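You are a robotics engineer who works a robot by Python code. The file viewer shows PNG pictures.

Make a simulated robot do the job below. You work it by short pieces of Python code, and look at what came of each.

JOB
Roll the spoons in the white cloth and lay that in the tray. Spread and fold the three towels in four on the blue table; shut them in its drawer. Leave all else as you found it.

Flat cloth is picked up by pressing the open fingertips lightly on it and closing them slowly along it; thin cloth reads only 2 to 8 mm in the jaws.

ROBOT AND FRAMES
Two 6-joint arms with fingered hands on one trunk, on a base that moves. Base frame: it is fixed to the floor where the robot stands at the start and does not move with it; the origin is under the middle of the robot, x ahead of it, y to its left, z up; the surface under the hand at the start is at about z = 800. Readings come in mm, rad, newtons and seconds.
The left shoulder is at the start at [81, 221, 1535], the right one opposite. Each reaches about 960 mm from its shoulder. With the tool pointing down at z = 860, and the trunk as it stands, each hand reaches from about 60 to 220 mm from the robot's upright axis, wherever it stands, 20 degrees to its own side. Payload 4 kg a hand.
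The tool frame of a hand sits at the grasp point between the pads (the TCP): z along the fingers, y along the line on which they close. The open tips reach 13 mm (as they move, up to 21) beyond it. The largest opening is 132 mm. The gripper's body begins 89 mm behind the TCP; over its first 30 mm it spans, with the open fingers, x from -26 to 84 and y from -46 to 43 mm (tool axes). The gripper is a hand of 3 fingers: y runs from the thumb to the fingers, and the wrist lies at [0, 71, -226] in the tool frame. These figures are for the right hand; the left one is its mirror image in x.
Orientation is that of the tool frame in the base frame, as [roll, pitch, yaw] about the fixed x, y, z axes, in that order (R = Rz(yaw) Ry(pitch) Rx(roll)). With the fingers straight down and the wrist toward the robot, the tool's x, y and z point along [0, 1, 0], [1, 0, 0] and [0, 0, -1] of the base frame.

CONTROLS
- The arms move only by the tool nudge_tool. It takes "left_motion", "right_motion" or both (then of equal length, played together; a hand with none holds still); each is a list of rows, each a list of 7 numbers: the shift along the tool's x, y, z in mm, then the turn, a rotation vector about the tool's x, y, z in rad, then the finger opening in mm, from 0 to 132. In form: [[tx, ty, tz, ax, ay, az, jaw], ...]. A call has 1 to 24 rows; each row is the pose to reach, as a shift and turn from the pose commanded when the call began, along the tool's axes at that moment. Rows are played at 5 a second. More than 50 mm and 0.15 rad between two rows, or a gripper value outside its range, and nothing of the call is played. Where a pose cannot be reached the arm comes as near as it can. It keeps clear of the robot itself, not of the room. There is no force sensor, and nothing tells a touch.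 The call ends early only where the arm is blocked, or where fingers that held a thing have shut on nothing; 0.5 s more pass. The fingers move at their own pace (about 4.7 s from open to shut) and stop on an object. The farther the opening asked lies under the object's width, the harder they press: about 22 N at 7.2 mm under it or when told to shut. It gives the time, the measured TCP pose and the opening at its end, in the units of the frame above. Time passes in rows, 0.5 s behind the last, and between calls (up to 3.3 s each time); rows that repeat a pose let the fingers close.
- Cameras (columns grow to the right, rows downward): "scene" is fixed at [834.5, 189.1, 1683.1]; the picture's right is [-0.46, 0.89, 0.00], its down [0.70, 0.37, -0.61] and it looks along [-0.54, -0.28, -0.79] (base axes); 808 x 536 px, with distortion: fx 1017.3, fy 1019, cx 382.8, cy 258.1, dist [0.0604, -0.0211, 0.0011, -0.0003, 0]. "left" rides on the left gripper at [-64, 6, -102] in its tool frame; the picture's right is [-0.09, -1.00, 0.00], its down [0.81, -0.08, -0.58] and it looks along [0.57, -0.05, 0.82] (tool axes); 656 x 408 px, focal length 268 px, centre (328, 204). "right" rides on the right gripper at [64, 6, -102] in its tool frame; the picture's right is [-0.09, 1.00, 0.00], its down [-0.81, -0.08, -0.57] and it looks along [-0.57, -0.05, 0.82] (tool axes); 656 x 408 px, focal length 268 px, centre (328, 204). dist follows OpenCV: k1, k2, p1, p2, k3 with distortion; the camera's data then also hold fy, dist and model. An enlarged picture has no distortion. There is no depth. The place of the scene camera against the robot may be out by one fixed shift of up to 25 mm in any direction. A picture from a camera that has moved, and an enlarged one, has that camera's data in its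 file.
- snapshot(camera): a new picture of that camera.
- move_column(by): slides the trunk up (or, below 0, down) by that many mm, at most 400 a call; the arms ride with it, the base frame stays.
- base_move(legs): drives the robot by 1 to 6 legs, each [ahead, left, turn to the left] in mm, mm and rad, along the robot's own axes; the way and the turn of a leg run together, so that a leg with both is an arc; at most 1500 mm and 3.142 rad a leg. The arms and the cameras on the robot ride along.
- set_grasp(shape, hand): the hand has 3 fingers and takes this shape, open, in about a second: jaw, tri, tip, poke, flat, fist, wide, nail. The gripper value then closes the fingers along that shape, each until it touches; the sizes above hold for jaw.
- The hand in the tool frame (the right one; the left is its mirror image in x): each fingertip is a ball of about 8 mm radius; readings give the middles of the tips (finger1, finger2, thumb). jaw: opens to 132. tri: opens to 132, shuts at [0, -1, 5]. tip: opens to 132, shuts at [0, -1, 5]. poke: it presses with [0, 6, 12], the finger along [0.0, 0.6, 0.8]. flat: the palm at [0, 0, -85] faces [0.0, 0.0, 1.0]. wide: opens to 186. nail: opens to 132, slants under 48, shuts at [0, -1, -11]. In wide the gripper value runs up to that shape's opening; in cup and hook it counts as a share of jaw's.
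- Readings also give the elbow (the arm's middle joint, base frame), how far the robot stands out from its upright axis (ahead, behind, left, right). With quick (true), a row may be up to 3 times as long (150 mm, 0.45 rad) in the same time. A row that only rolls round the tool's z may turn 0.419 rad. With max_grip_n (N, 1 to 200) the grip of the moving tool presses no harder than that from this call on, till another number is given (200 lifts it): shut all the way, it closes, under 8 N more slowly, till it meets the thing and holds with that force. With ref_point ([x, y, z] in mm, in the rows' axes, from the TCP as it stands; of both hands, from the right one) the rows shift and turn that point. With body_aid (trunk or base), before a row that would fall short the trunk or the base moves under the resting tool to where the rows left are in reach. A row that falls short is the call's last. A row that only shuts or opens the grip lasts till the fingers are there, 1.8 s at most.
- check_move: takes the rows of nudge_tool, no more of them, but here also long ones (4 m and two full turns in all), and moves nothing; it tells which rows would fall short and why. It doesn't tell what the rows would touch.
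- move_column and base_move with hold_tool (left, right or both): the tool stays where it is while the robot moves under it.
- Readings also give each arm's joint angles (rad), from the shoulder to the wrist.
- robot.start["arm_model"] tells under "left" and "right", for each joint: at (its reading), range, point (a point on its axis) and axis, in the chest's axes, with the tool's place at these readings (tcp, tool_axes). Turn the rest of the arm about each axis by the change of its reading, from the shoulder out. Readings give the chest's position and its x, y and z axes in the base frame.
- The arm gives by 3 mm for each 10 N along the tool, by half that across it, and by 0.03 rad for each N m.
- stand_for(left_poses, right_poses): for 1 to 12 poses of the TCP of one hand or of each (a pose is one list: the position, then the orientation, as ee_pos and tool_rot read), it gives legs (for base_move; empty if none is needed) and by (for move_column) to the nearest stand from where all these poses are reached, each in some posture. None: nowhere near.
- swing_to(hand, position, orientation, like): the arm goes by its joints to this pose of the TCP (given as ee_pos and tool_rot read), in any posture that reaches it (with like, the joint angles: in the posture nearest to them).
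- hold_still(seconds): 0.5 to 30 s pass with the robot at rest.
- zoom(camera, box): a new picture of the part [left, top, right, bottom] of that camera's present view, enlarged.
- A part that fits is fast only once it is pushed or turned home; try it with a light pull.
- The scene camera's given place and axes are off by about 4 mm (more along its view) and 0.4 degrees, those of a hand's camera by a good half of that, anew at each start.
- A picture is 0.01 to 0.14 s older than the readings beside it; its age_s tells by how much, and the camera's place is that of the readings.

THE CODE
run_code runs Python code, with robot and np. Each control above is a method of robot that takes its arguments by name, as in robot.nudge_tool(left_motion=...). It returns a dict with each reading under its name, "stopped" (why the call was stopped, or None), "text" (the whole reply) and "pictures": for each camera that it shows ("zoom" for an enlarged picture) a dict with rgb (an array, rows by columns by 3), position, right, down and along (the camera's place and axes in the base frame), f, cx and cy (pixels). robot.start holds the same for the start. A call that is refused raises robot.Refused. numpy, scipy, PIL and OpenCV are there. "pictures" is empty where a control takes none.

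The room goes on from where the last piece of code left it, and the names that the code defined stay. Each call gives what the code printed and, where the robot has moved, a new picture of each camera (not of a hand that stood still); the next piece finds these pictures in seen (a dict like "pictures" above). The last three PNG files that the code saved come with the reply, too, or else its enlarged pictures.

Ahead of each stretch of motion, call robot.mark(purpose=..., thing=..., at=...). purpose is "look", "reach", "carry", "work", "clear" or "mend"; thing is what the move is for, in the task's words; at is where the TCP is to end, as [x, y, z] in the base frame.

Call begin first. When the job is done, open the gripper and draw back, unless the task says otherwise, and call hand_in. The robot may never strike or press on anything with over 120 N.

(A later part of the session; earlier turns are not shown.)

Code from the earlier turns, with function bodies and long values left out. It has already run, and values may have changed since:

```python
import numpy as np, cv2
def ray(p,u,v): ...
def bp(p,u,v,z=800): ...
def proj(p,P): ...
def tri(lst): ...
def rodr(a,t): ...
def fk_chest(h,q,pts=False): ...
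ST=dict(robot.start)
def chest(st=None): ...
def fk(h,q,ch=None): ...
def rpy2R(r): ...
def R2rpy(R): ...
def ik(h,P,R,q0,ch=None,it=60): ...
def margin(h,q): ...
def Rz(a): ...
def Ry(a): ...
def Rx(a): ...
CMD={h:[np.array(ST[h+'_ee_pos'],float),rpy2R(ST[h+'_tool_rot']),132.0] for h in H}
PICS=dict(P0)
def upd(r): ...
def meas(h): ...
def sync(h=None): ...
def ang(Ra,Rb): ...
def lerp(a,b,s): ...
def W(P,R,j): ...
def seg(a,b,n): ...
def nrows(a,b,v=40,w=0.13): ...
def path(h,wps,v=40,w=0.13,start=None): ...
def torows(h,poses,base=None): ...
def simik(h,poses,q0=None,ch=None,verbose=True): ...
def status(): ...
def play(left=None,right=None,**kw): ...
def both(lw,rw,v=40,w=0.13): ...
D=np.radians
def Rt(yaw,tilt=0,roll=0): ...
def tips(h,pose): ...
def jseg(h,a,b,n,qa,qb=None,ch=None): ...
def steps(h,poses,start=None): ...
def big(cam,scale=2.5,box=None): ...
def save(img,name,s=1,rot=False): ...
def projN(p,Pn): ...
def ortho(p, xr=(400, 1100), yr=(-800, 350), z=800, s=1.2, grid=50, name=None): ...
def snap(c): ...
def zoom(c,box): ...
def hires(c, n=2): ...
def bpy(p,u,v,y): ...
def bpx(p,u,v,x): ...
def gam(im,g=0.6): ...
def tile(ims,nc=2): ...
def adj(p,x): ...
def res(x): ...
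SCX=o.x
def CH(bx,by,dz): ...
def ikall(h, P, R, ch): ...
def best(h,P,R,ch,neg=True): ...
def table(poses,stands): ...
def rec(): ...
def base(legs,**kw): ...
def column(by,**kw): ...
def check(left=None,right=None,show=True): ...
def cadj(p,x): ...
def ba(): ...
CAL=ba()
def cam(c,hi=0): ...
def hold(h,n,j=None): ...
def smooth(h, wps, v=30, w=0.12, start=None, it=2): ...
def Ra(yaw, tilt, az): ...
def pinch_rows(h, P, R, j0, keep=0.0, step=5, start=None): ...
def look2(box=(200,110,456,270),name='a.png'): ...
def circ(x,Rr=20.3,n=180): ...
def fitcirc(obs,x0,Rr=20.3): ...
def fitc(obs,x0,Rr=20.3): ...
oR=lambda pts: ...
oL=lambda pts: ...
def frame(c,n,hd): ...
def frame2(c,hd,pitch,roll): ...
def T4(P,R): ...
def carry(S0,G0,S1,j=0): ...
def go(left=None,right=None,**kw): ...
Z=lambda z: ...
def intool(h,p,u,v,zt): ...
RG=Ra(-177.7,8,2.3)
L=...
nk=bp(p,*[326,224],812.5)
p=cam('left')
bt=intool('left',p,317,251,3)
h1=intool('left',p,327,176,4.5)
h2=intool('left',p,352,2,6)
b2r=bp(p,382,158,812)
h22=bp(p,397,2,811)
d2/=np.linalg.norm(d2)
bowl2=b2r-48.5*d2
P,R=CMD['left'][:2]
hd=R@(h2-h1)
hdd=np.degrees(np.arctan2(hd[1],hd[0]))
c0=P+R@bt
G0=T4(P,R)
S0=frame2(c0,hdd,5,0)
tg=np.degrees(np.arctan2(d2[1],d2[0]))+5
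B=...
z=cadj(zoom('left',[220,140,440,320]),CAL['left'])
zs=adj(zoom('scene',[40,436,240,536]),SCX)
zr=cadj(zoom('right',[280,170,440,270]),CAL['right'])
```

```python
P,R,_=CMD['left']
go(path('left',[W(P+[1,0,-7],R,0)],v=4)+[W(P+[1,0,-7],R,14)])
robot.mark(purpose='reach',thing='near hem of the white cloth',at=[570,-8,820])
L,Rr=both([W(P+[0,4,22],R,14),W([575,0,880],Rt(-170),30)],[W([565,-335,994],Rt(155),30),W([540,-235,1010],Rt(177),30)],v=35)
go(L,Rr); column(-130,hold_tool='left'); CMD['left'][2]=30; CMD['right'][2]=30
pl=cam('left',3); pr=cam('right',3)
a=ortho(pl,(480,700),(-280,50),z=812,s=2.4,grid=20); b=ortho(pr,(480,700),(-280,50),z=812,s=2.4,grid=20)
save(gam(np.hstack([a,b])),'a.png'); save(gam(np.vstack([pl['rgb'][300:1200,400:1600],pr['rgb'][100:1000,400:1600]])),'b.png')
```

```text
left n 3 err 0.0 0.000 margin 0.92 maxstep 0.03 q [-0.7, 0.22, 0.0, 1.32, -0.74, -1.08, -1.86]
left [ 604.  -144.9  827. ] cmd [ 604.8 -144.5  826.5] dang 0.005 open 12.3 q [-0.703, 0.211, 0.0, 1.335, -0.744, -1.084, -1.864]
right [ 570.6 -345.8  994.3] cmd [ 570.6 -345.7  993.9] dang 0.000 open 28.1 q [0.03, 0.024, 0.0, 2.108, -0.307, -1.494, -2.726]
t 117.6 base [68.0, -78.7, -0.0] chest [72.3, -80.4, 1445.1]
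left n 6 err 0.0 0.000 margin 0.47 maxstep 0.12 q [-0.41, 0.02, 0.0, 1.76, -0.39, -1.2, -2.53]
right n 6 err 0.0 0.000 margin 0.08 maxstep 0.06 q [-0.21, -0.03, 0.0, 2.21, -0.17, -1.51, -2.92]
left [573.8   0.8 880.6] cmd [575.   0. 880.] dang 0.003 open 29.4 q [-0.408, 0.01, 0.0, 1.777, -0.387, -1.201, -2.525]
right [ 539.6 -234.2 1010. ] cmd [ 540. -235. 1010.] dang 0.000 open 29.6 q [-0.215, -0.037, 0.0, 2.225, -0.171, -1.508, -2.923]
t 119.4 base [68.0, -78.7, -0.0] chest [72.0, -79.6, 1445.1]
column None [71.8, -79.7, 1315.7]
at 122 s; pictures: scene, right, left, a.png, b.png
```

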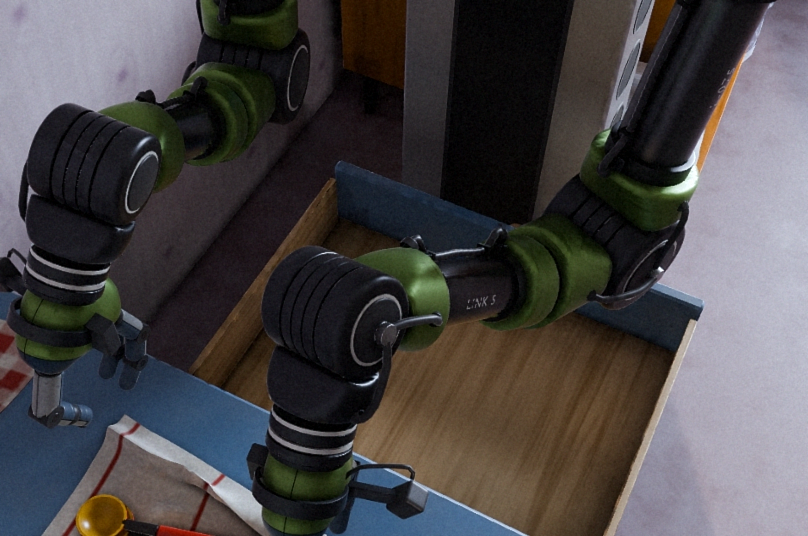

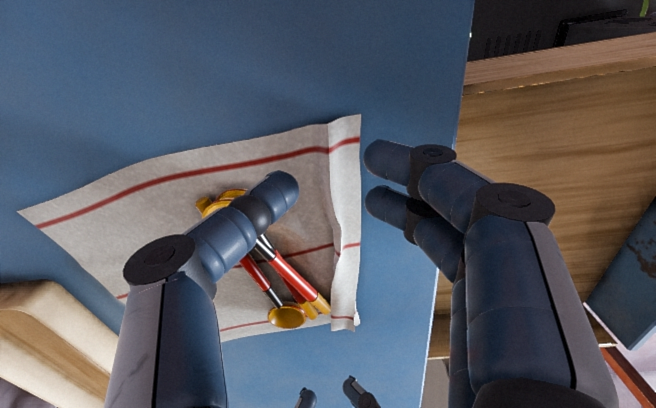

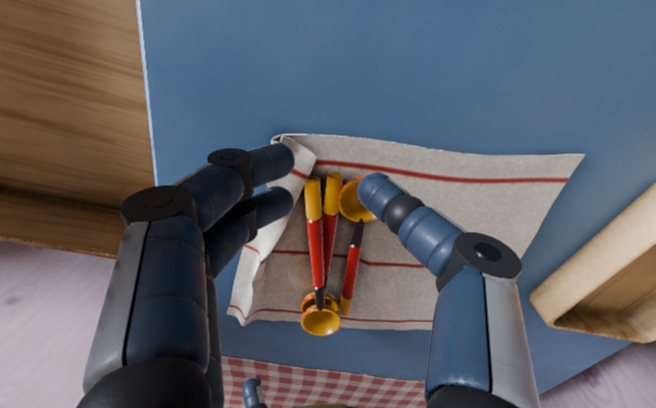

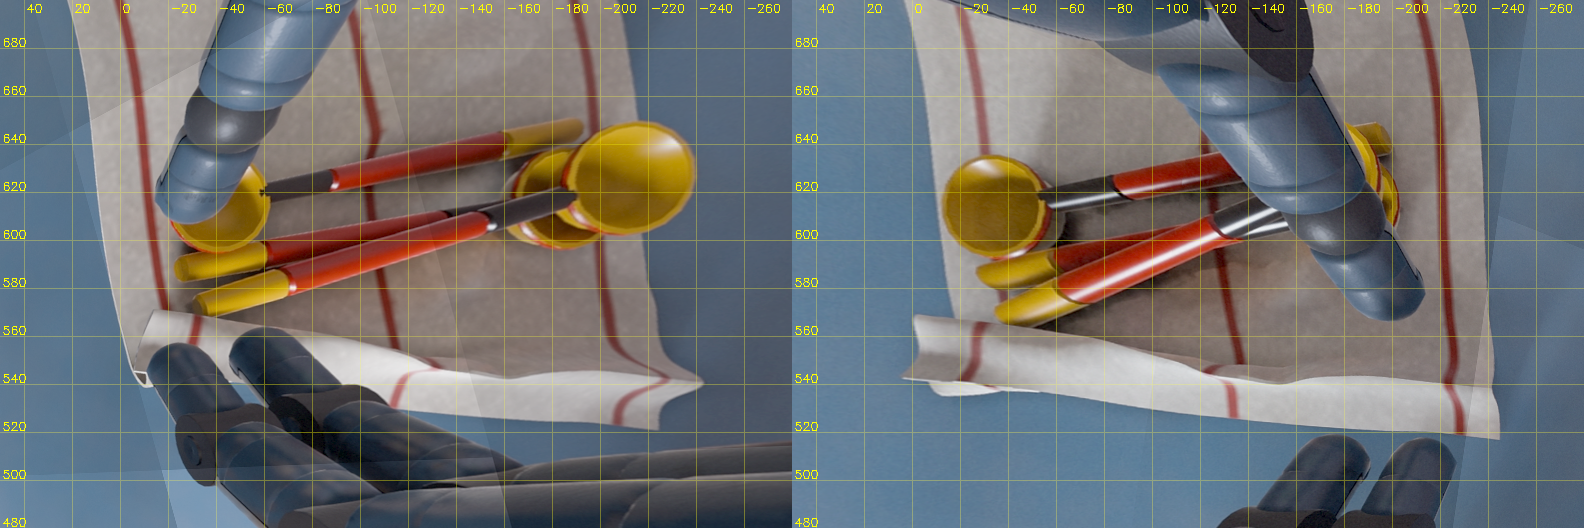

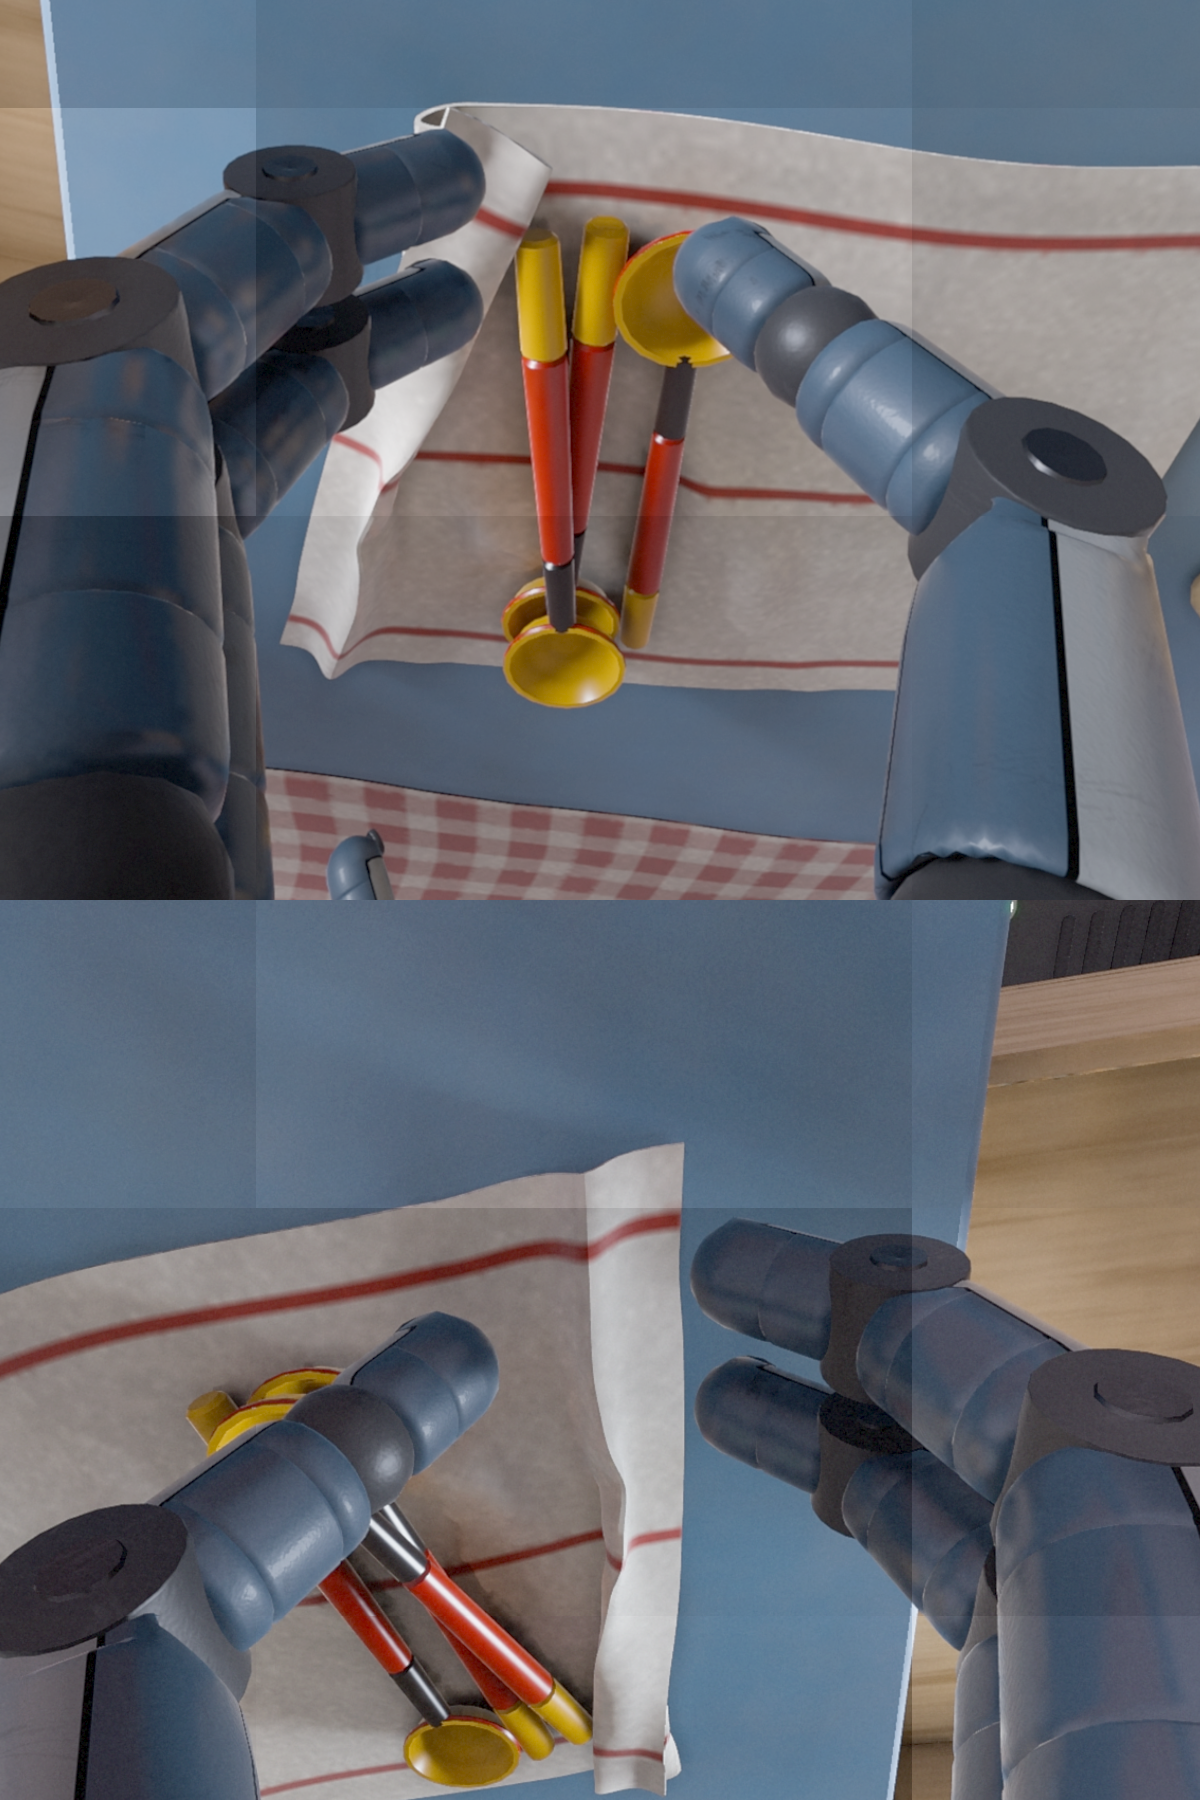

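```python
zs=adj(zoom('scene',[90,400,290,536]),SCX); save(gam(zs['rgb']),'a.png',1.5)
L_=lambda a,b:(pl,a+400,b+300); R_=lambda a,b:(pr,a+400,b-800)
for n,a,b in (('ridge R corner',(330,678),(583,1173)),('ridge R stripe',(340,657),(587,1252)),('free R',(281,643),(684,1143)),('free mid',(333,437),(681,1533)),('ridge mid',(381,460),(620,1548)),('fold L stripe',(518,232),(595,1753)),('fold L',(552,170),(594,1790)),('free L',(450,108),(666,1793))):
    print(n,tri([L_(*a),R_(*b)]))
print('top bowl',bp(pl,564+400,666+300,826),'far corners',bp(cadj(PICS['left'],CAL['left']),584,155,802),bp(cadj(PICS['right'],CAL['right']),18,211,802))
```

```text
ridge R corner (array([ 539.8, -241.5,  812.4]), [np.float64(1.1831694750277821), np.float64(1.1831694750279063)])
ridge R stripe (array([ 541.8, -224.2,  813.7]), [np.float64(1.5717247585805463), np.float64(1.571724758580322)])
free R (array([ 517.7, -241.4,  801.6]), [np.float64(1.6069642862580447), np.float64(1.606964286257951)])
free mid (array([ 527.1, -124.2,  802.1]), [np.float64(1.5078793439053984), np.float64(1.5078793439054117)])
ridge mid (array([ 544.5, -125.1,  806.9]), [np.float64(0.11449142798901599), np.float64(0.11449142798903883)])
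fold L stripe (array([566.2, -31.1, 814.1]), [np.float64(1.135648411745539), np.float64(1.1356484117454693)])
fold L (array([569.6, -11.8, 817. ]), [np.float64(1.4566714303735657), np.float64(1.4566714303735127)])
free L (array([544. ,  -4.1, 815.8]), [np.float64(2.2227073670201634), np.float64(2.222707367020113)])
top bowl [ 620.  -188.5  826. ] far corners [762.2  34.6 802. ] [ 804.4 -202.7  802. ]
at 122 s; pictures: a.png
```

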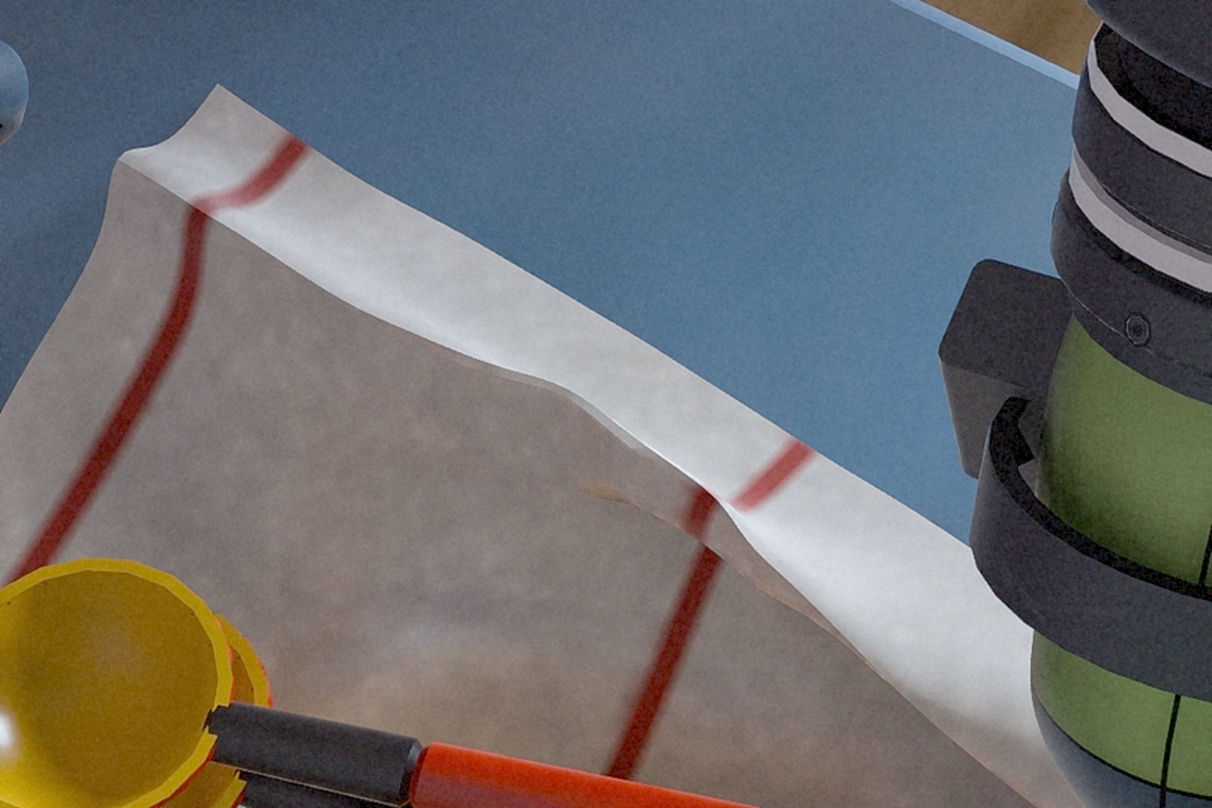

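```python
robot.mark(purpose='work',thing='turn the near hem over the spoons',at=[615,-231,840])
RL=Ra(-170,6,10); RR=Rt(177)
fm=lambda x,y,z: W(np.array([x,y,z])-RL@np.array([0,38.5,5]),RL,60)
L,Rr=both([fm(522,-14,840),fm(522,-14,811.5)],[W([541.5,-229,838],RR,24),W([541.5,-229,813.5],RR,24)],v=12)
Rr+=pinch_rows('right',[541.5,-229,813.5],RR,24,1)
go(L,Rr,max_grip_n=20); print(ST['right_fingertips'])
lw=[fm(538,-14,812),fm(552,-13,817),fm(563,-12,824)]
rw=[W([558,-230,824],RR,0),W([572,-231,836],RR,0),W([592,-231,843],RR,0)]
L,Rr=both(lw,rw,v=8); go(L,Rr); look2((140,110,516,344))
```

```text
left n 7 err 0.0 0.000 margin 0.36 maxstep 0.04 q [-0.48, -0.02, 0.0, 1.99, -0.47, -1.31, -2.52]
right n 13 err 0.0 0.000 margin 0.09 maxstep 0.03 q [-0.22, -0.07, 0.0, 2.04, -0.18, -1.3, -2.88]
left [559.5  -7.2 820. ] cmd [559.2  -7.4 820.5] dang 0.005 open 59.1 q [-0.482, -0.03, 0.0, 1.998, -0.471, -1.312, -2.527]
right [ 552.1 -229.1  813.1] cmd [ 552.5 -229.6  813.5] dang 0.003 open 8.7 q [-0.222, -0.075, 0.0, 2.053, -0.182, -1.302, -2.878]
t 125.1 base [68.0, -78.7, -0.0] chest [71.5, -79.6, 1315.7]
[[12.2, 6.2, 3.1], [-12.3, 6.0, 2.9], [-0.5, -4.1, -0.4]]
left n 9 err 0.0 0.000 margin 0.42 maxstep 0.02 q [-0.43, 0.08, 0.0, 1.91, -0.43, -1.31, -2.58]
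right n 9 err 0.0 0.000 margin 0.08 maxstep 0.02 q [-0.19, 0.06, 0.0, 1.99, -0.16, -1.37, -2.92]
left [600.7  -5.3 832.2] cmd [600.2  -5.4 833. ] dang 0.006 open 59.3 q [-0.429, 0.073, 0.0, 1.92, -0.436, -1.312, -2.583]
right [ 591.8 -230.7  842.2] cmd [ 592. -231.  843.] dang 0.003 open 7.8 q [-0.194, 0.049, 0.0, 2.007, -0.161, -1.375, -2.916]
t 127.4 base [68.0, -78.7, -0.0] chest [72.3, -79.6, 1315.7]
at 127 s; pictures: scene, right, left, a.png
```

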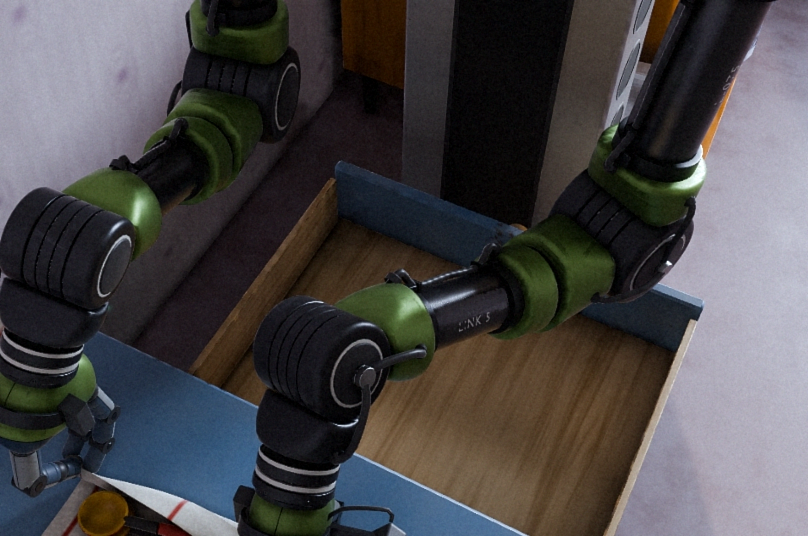

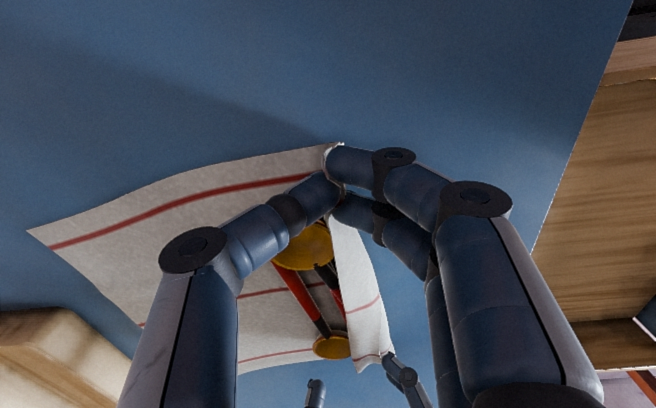

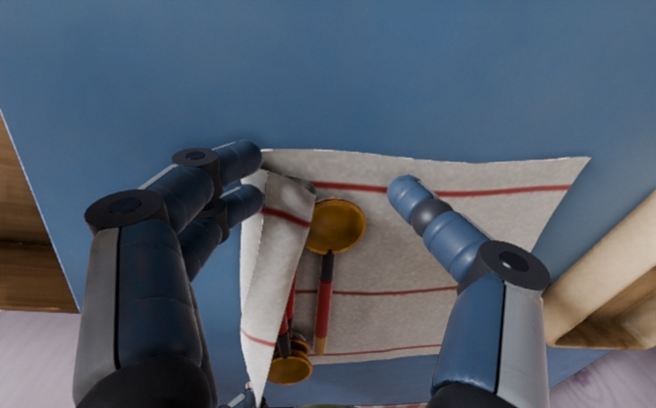

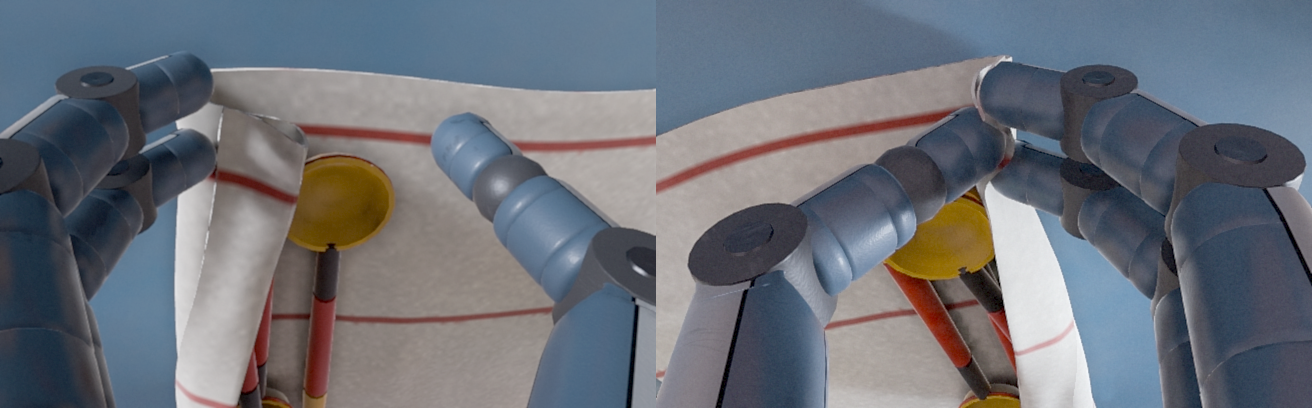

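```python
lw=[fm(575,-11,827),fm(590,-10,826)]
rw=[W([608,-231,843],RR,0),W([624,-230,838],RR,0)]
L,Rr=both(lw,rw,v=8); go(L,Rr); look2((140,150,516,384))
```

```text
left n 5 err 0.0 0.000 margin 0.40 maxstep 0.02 q [-0.4, 0.14, 0.0, 1.84, -0.42, -1.29, -2.6]
right n 5 err 0.0 0.000 margin 0.08 maxstep 0.03 q [-0.18, 0.13, 0.0, 1.89, -0.15, -1.34, -2.93]
left [627.6  -3.1 835. ] cmd [627.2  -3.4 835. ] dang 0.005 open 59.3 q [-0.398, 0.136, 0.0, 1.852, -0.417, -1.295, -2.608]
right [ 623.5 -229.9  837.7] cmd [ 624. -230.  838.] dang 0.004 open 7.8 q [-0.185, 0.124, 0.0, 1.902, -0.161, -1.34, -2.923]
t 128.9 base [68.0, -78.7, -0.0] chest [72.2, -79.7, 1315.7]
at 129 s; pictures: scene, right, left, a.png
```

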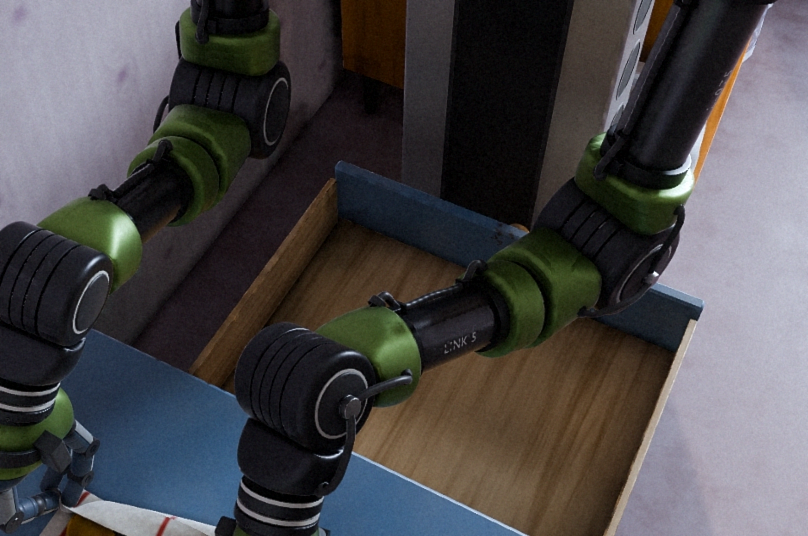

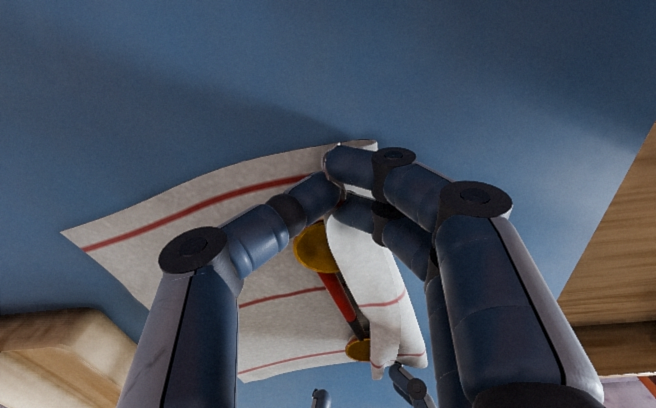

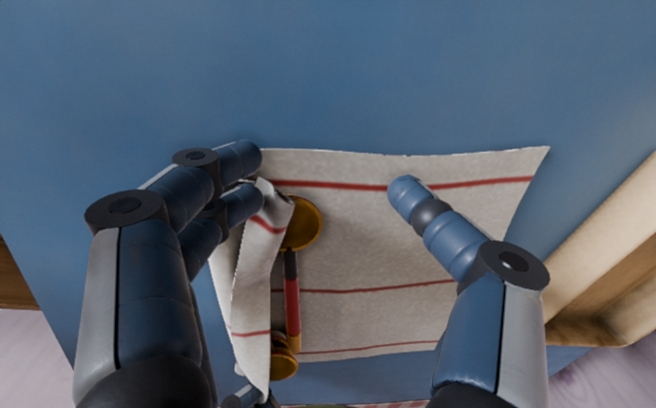

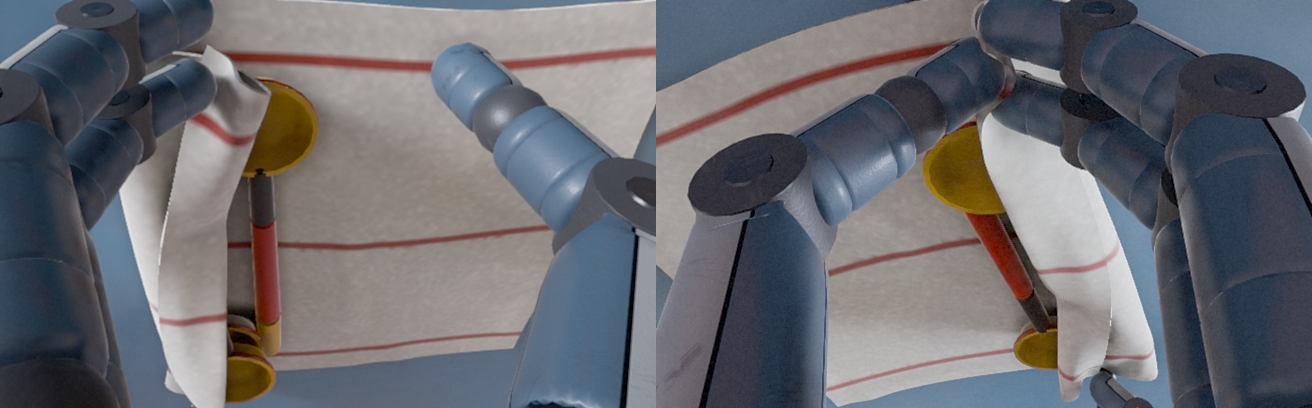

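```python
L=path('left',[fm(605,-11,828),fm(622,-10,830),fm(640,-8,832)],v=7)
Rr=[W([627,-230,838],RR,10),W([631,-230,838],RR,18),W([636,-230,838],RR,26),W([641,-230,839],RR,32),W([647,-230,840],RR,32),W([653,-230,842],RR,32),W([659,-229,845],RR,32),W([665,-229,850],RR,32)]
go(L,Rr); look2((140,150,516,384))
```

```text
left n 9 err 0.0 0.000 margin 0.37 maxstep 0.02 q [-0.35, 0.26, 0.0, 1.7, -0.39, -1.25, -2.63]
right n 8 err 0.0 0.000 margin 0.06 maxstep 0.02 q [-0.17, 0.24, 0.0, 1.78, -0.14, -1.34, -2.94]
left [677.5  -2.  840.8] cmd [677.2  -1.4 841. ] dang 0.007 open 59.3 q [-0.354, 0.257, 0.0, 1.71, -0.389, -1.26, -2.637]
right [ 665.  -228.8  849.9] cmd [ 665. -229.  850.] dang 0.005 open 32.1 q [-0.171, 0.236, 0.0, 1.792, -0.152, -1.34, -2.937]
t 131.2 base [68.0, -78.7, -0.0] chest [72.9, -79.7, 1315.7]
at 131 s; pictures: scene, right, left, a.png
```

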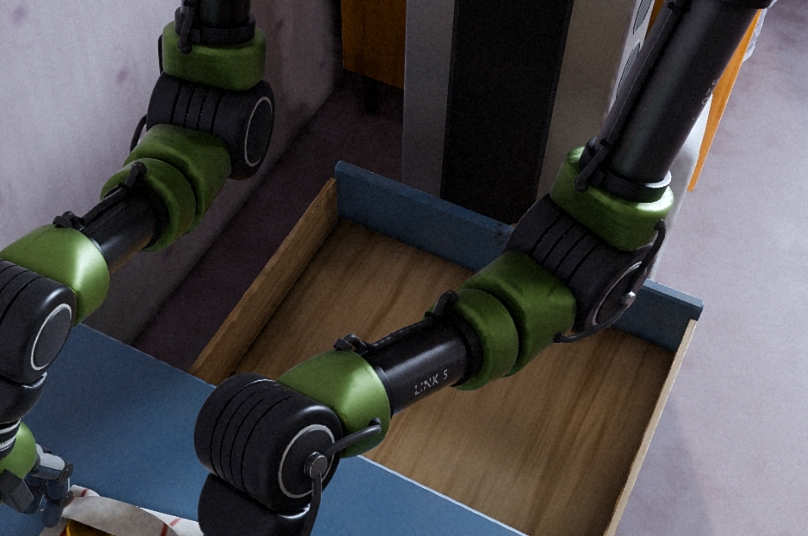

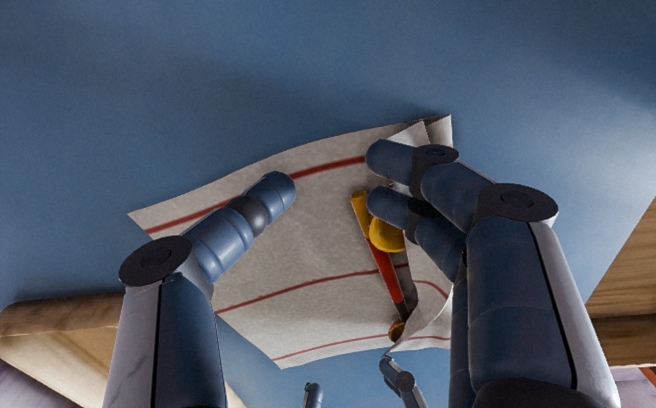

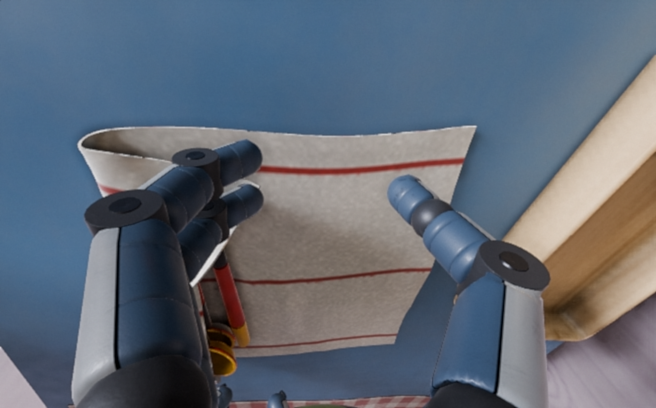

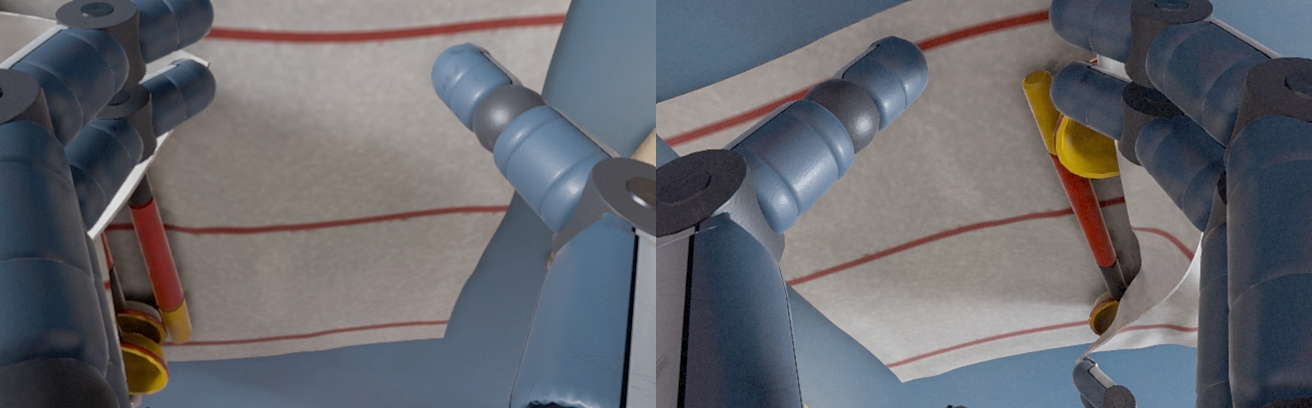

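```python
robot.mark(purpose='reach',thing='far corners of the white cloth',at=[780,-200,815])
L,Rr=both([fm(650,-4,838),W([705,10,880],Rt(-170),60)],[W([675,-229,860],RR,32),W([700,-225,885],RR,60)],v=20)
go(L,Rr)
pl=cam('left',3); pr=cam('right',3)
a=ortho(pl,(520,820),(-280,50),z=812,s=2.2,grid=20); b=ortho(pr,(520,820),(-280,50),z=812,s=2.2,grid=20)
save(gam(np.hstack([a,b])),'a.png'); save(gam(np.vstack([pl['rgb'][100:1100,200:1400],pr['rgb'][100:1100,600:1800]])),'b.png',0.8)
```

```text
left n 3 err 0.0 0.000 margin 0.28 maxstep 0.07 q [-0.29, 0.41, 0.0, 1.62, -0.29, -1.4, -2.73]
right n 3 err 0.0 0.000 margin 0.05 maxstep 0.04 q [-0.16, 0.36, 0.0, 1.71, -0.14, -1.39, -2.95]
left [705.    9.6 880. ] cmd [705.  10. 880.] dang 0.007 open 59.3 q [-0.29, 0.401, 0.0, 1.642, -0.293, -1.4, -2.728]
right [ 699.4 -224.8  885. ] cmd [ 700. -225.  885.] dang 0.005 open 59.3 q [-0.168, 0.354, 0.0, 1.73, -0.148, -1.396, -2.95]
t 132.3 base [68.0, -78.7, -0.0] chest [73.2, -79.7, 1315.7]
at 132 s; pictures: scene, right, left, a.png, b.png
```

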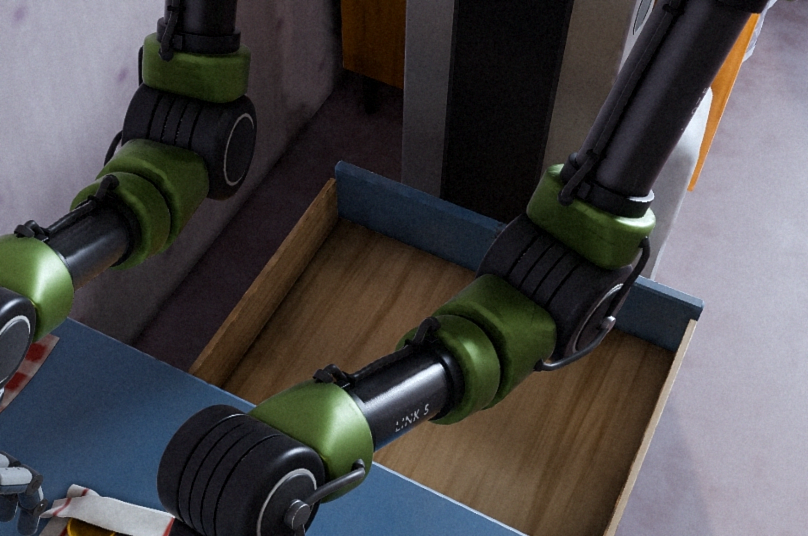

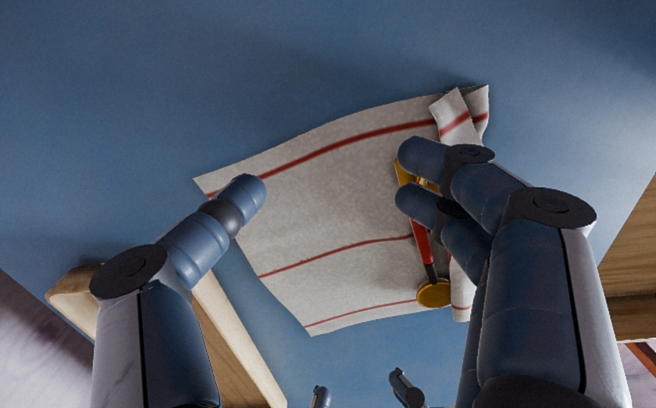

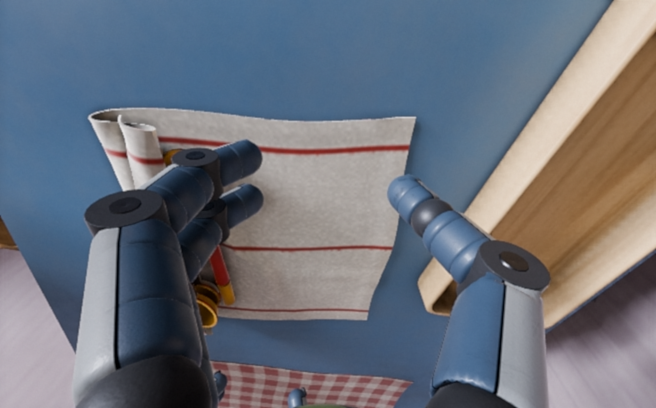

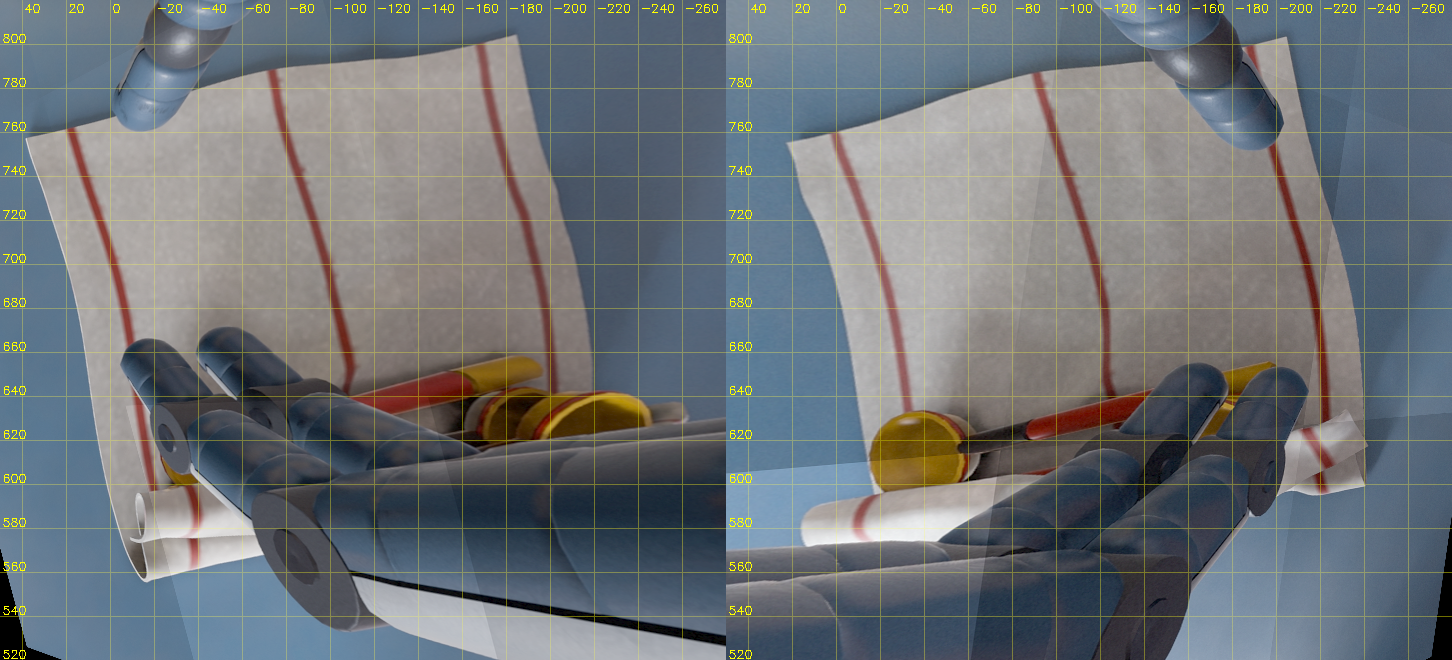

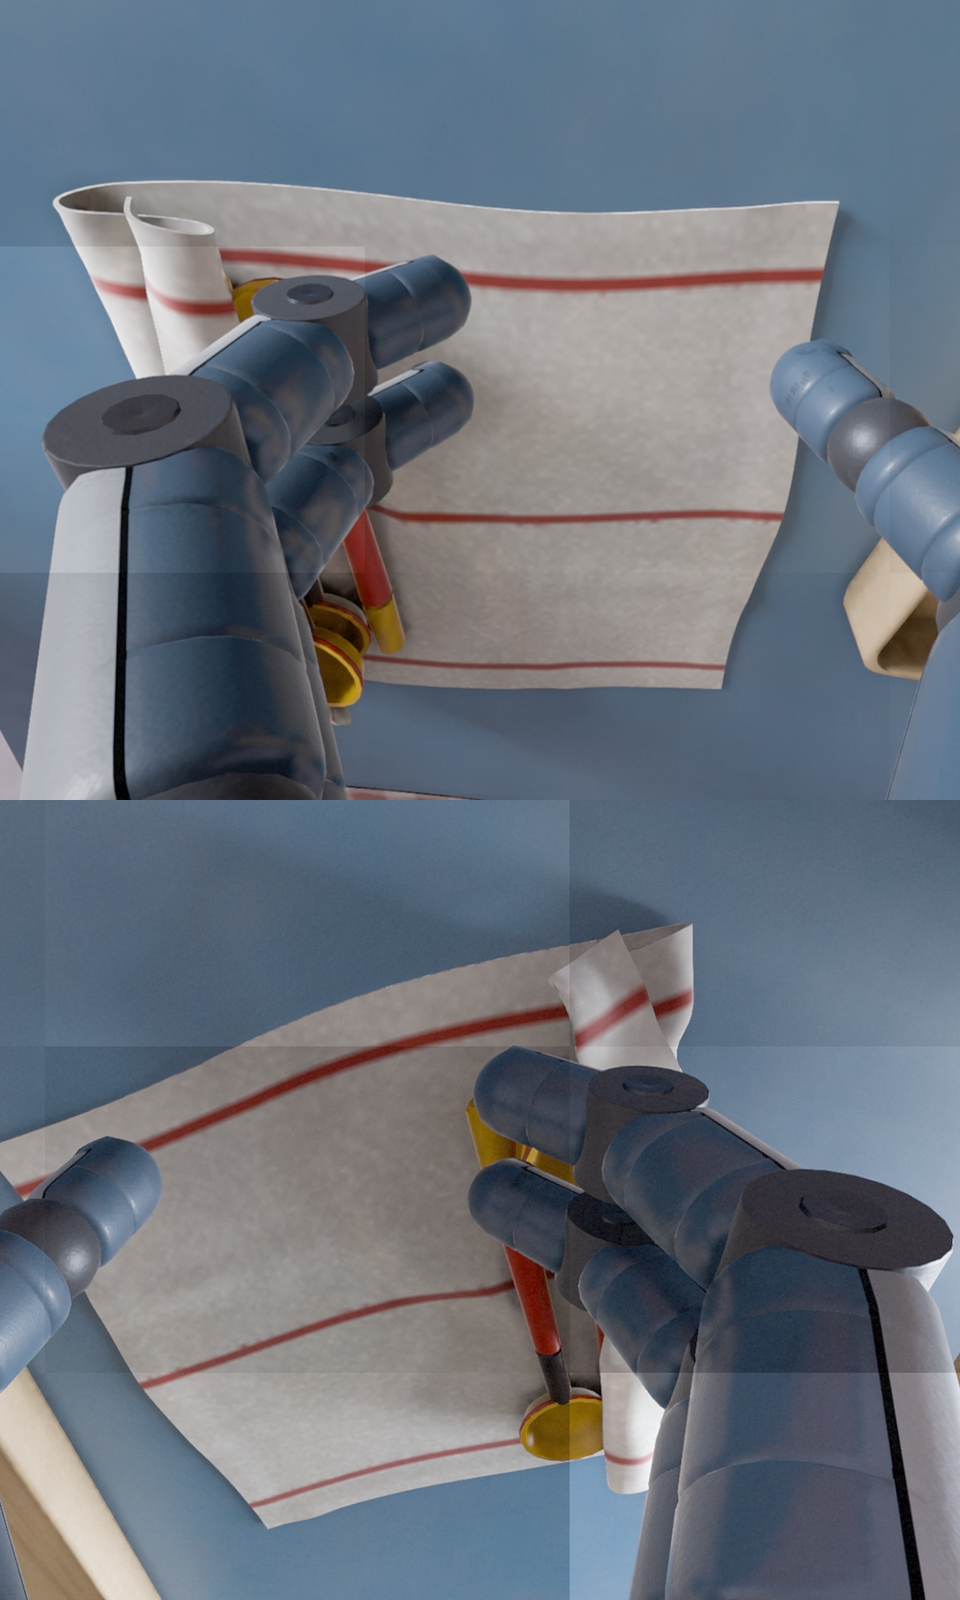

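```python
pl1=cadj(PICS['left'],CAL['left']); pr1=cadj(PICS['right'],CAL['right'])
cL=bp(pl1,416,117,802); cR=bp(pr1,192.5,178.5,802); print(cL,cR)
def corner_pose(c,udeg,vdeg,a,j0,ins=(7,10),z=813):
    u=np.array([np.cos(D(udeg)),np.sin(D(udeg)),0]); v=np.array([np.cos(D(vdeg)),np.sin(D(vdeg)),0])
    y=np.cos(D(a))*u+np.sin(D(a))*v; y/=np.linalg.norm(y); P=np.array(c)+ins[0]*u+ins[1]*v+(j0/2+8.5)*y; P[2]=z
    return P,np.degrees(np.arctan2(y[1],y[0]))
PL,yl=corner_pose(cL,198,287,28,20); PR,yr=corner_pose(cR,194,101,30,20); print(PL,yl,PR,yr)
RL,RR=Rt(yl),Rt(yr)
L,Rr=both([W(PL+[0,0,22],RL,20)],[W(PR+[0,0,22],RR,20)],v=25)
L+=seg(L[-1],W(PL,RL,20),3); Rr+=seg(Rr[-1],W(PR,RR,20),3)
L2=pinch_rows('left',PL,RL,20,-1); R2=pinch_rows('right',PR,RR,20,-1)
print(robot.check_move(left_motion=torows('left',L+L2),right_motion=torows('right',Rr+R2))['text'])
go(L,Rr,max_grip_n=15); a,b=look2(name='b.png')
```

```text
[761.4  36.4 802. ] [ 810.1 -199.6  802. ]
[744.8  11.4 813. ] -134.22240699626403 [ 783.7 -186.1  813. ] 163.26753236882334
every row is in reach
left fingertips at the last pose, as now bent (base frame): [[704.0, -15.0, 808.0], [721.0, -31.0, 807.0], [766.0, 32.0, 809.0]]
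right fingertips at the last pose, as now bent (base frame): [[736.0, -184.0, 808.0], [743.0, -161.0, 808.0], [812.0, -194.0, 809.0]]
left n 8 err 0.0 0.000 margin 0.41 maxstep 0.13 q [-0.32, 0.56, 0.0, 1.18, -0.62, -1.42, -2.03]
right n 8 err 0.0 0.000 margin 0.12 maxstep 0.12 q [-0.23, 0.59, 0.0, 1.14, -0.37, -1.12, -2.56]
left [745.3  11.2 814.5] cmd [744.8  11.4 813. ] dang 0.004 open 19.8 q [-0.323, 0.553, 0.0, 1.201, -0.627, -1.429, -2.033]
right [ 783.6 -185.4  813.9] cmd [ 783.7 -186.1  813. ] dang 0.007 open 20.5 q [-0.237, 0.572, 0.0, 1.166, -0.374, -1.131, -2.56]
t 134.5 base [68.0, -78.7, -0.0] chest [72.9, -79.5, 1315.8]
at 135 s; pictures: scene, right, left, b.png
```

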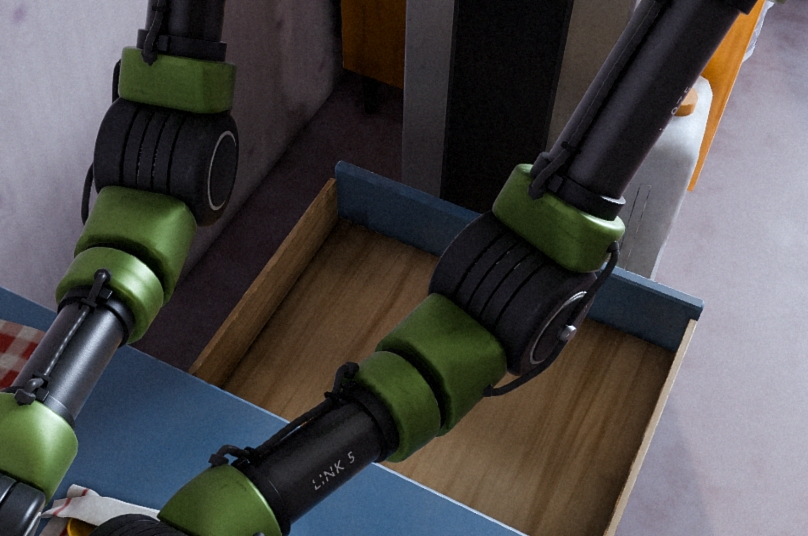

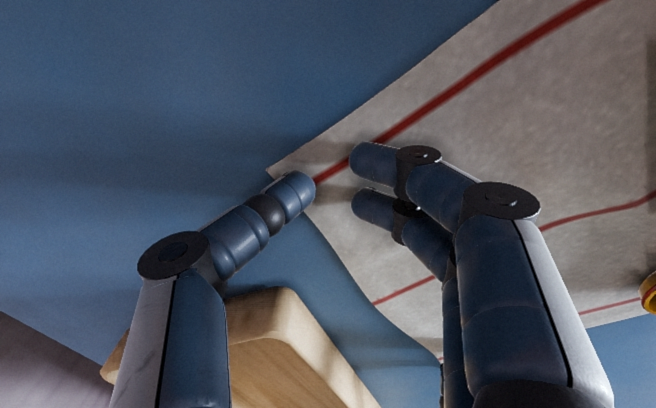

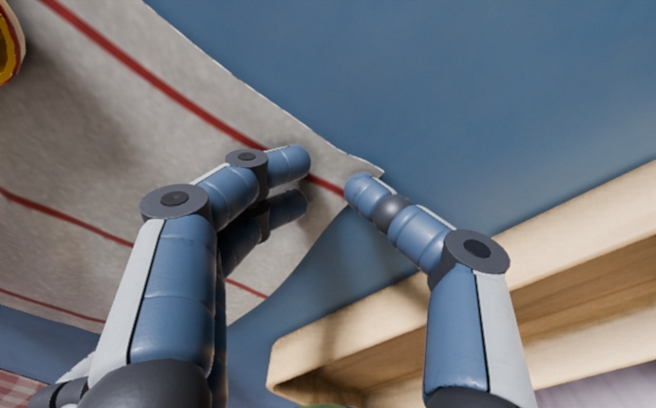

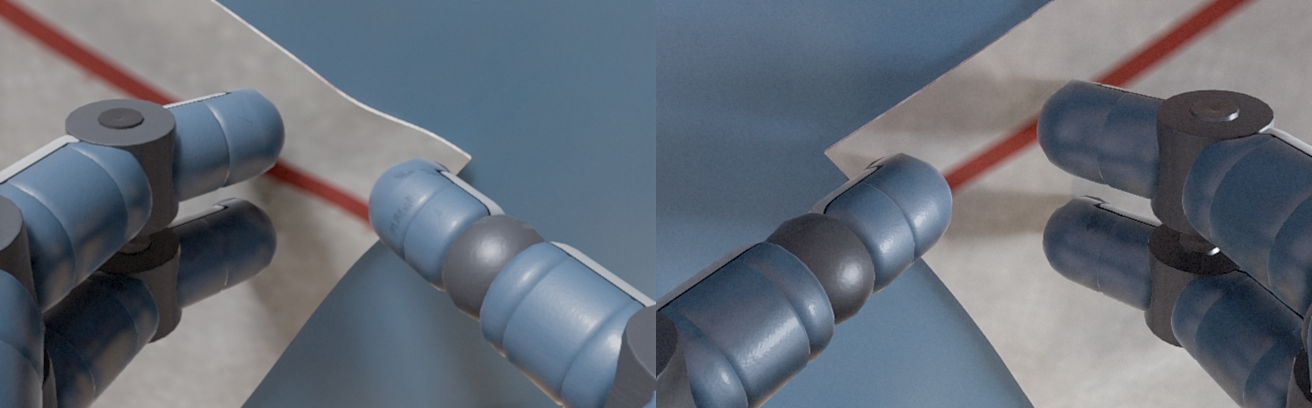

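```python
robot.mark(purpose='work',thing='wrap the far end of the white cloth over the spoons',at=[578,-222,827])
PL[2]=811.5; PR[2]=811.5
go([W(PL,RL,20)]+pinch_rows('left',PL,RL,20,-1),[W(PR,RR,20)]+pinch_rows('right',PR,RR,20,-1)); print(ST['left_fingertips'],ST['right_fingertips']); a,b=look2(name='b.png')
```

```text
left n 6 err 0.0 0.000 margin 0.57 maxstep 0.03 q [-0.33, 0.55, 0.0, 1.19, -0.63, -1.43, -2.02]
right n 6 err 0.0 0.000 margin 0.44 maxstep 0.03 q [-0.24, 0.56, 0.0, 1.18, -0.37, -1.14, -2.56]
left [739.1   4.8 812.4] cmd [738.5   5.  811.5] dang 0.004 open 6.1 q [-0.337, 0.541, 0.0, 1.211, -0.63, -1.438, -2.025]
right [ 775.8 -183.3  815.2] cmd [ 775.1 -183.5  811.5] dang 0.011 open 0.0 q [-0.244, 0.55, 0.0, 1.206, -0.374, -1.147, -2.56]
t 136.4 base [68.0, -78.7, -0.0] chest [72.3, -79.6, 1315.8]
[[-11.8, 5.0, 2.6], [12.1, 5.7, 3.0], [-0.4, -3.7, -0.2]] [[12.5, 5.8, 6.3], [-12.1, 2.7, 5.8], [-1.0, -5.8, 5.5]]
at 136 s; pictures: scene, right, left, b.png
```

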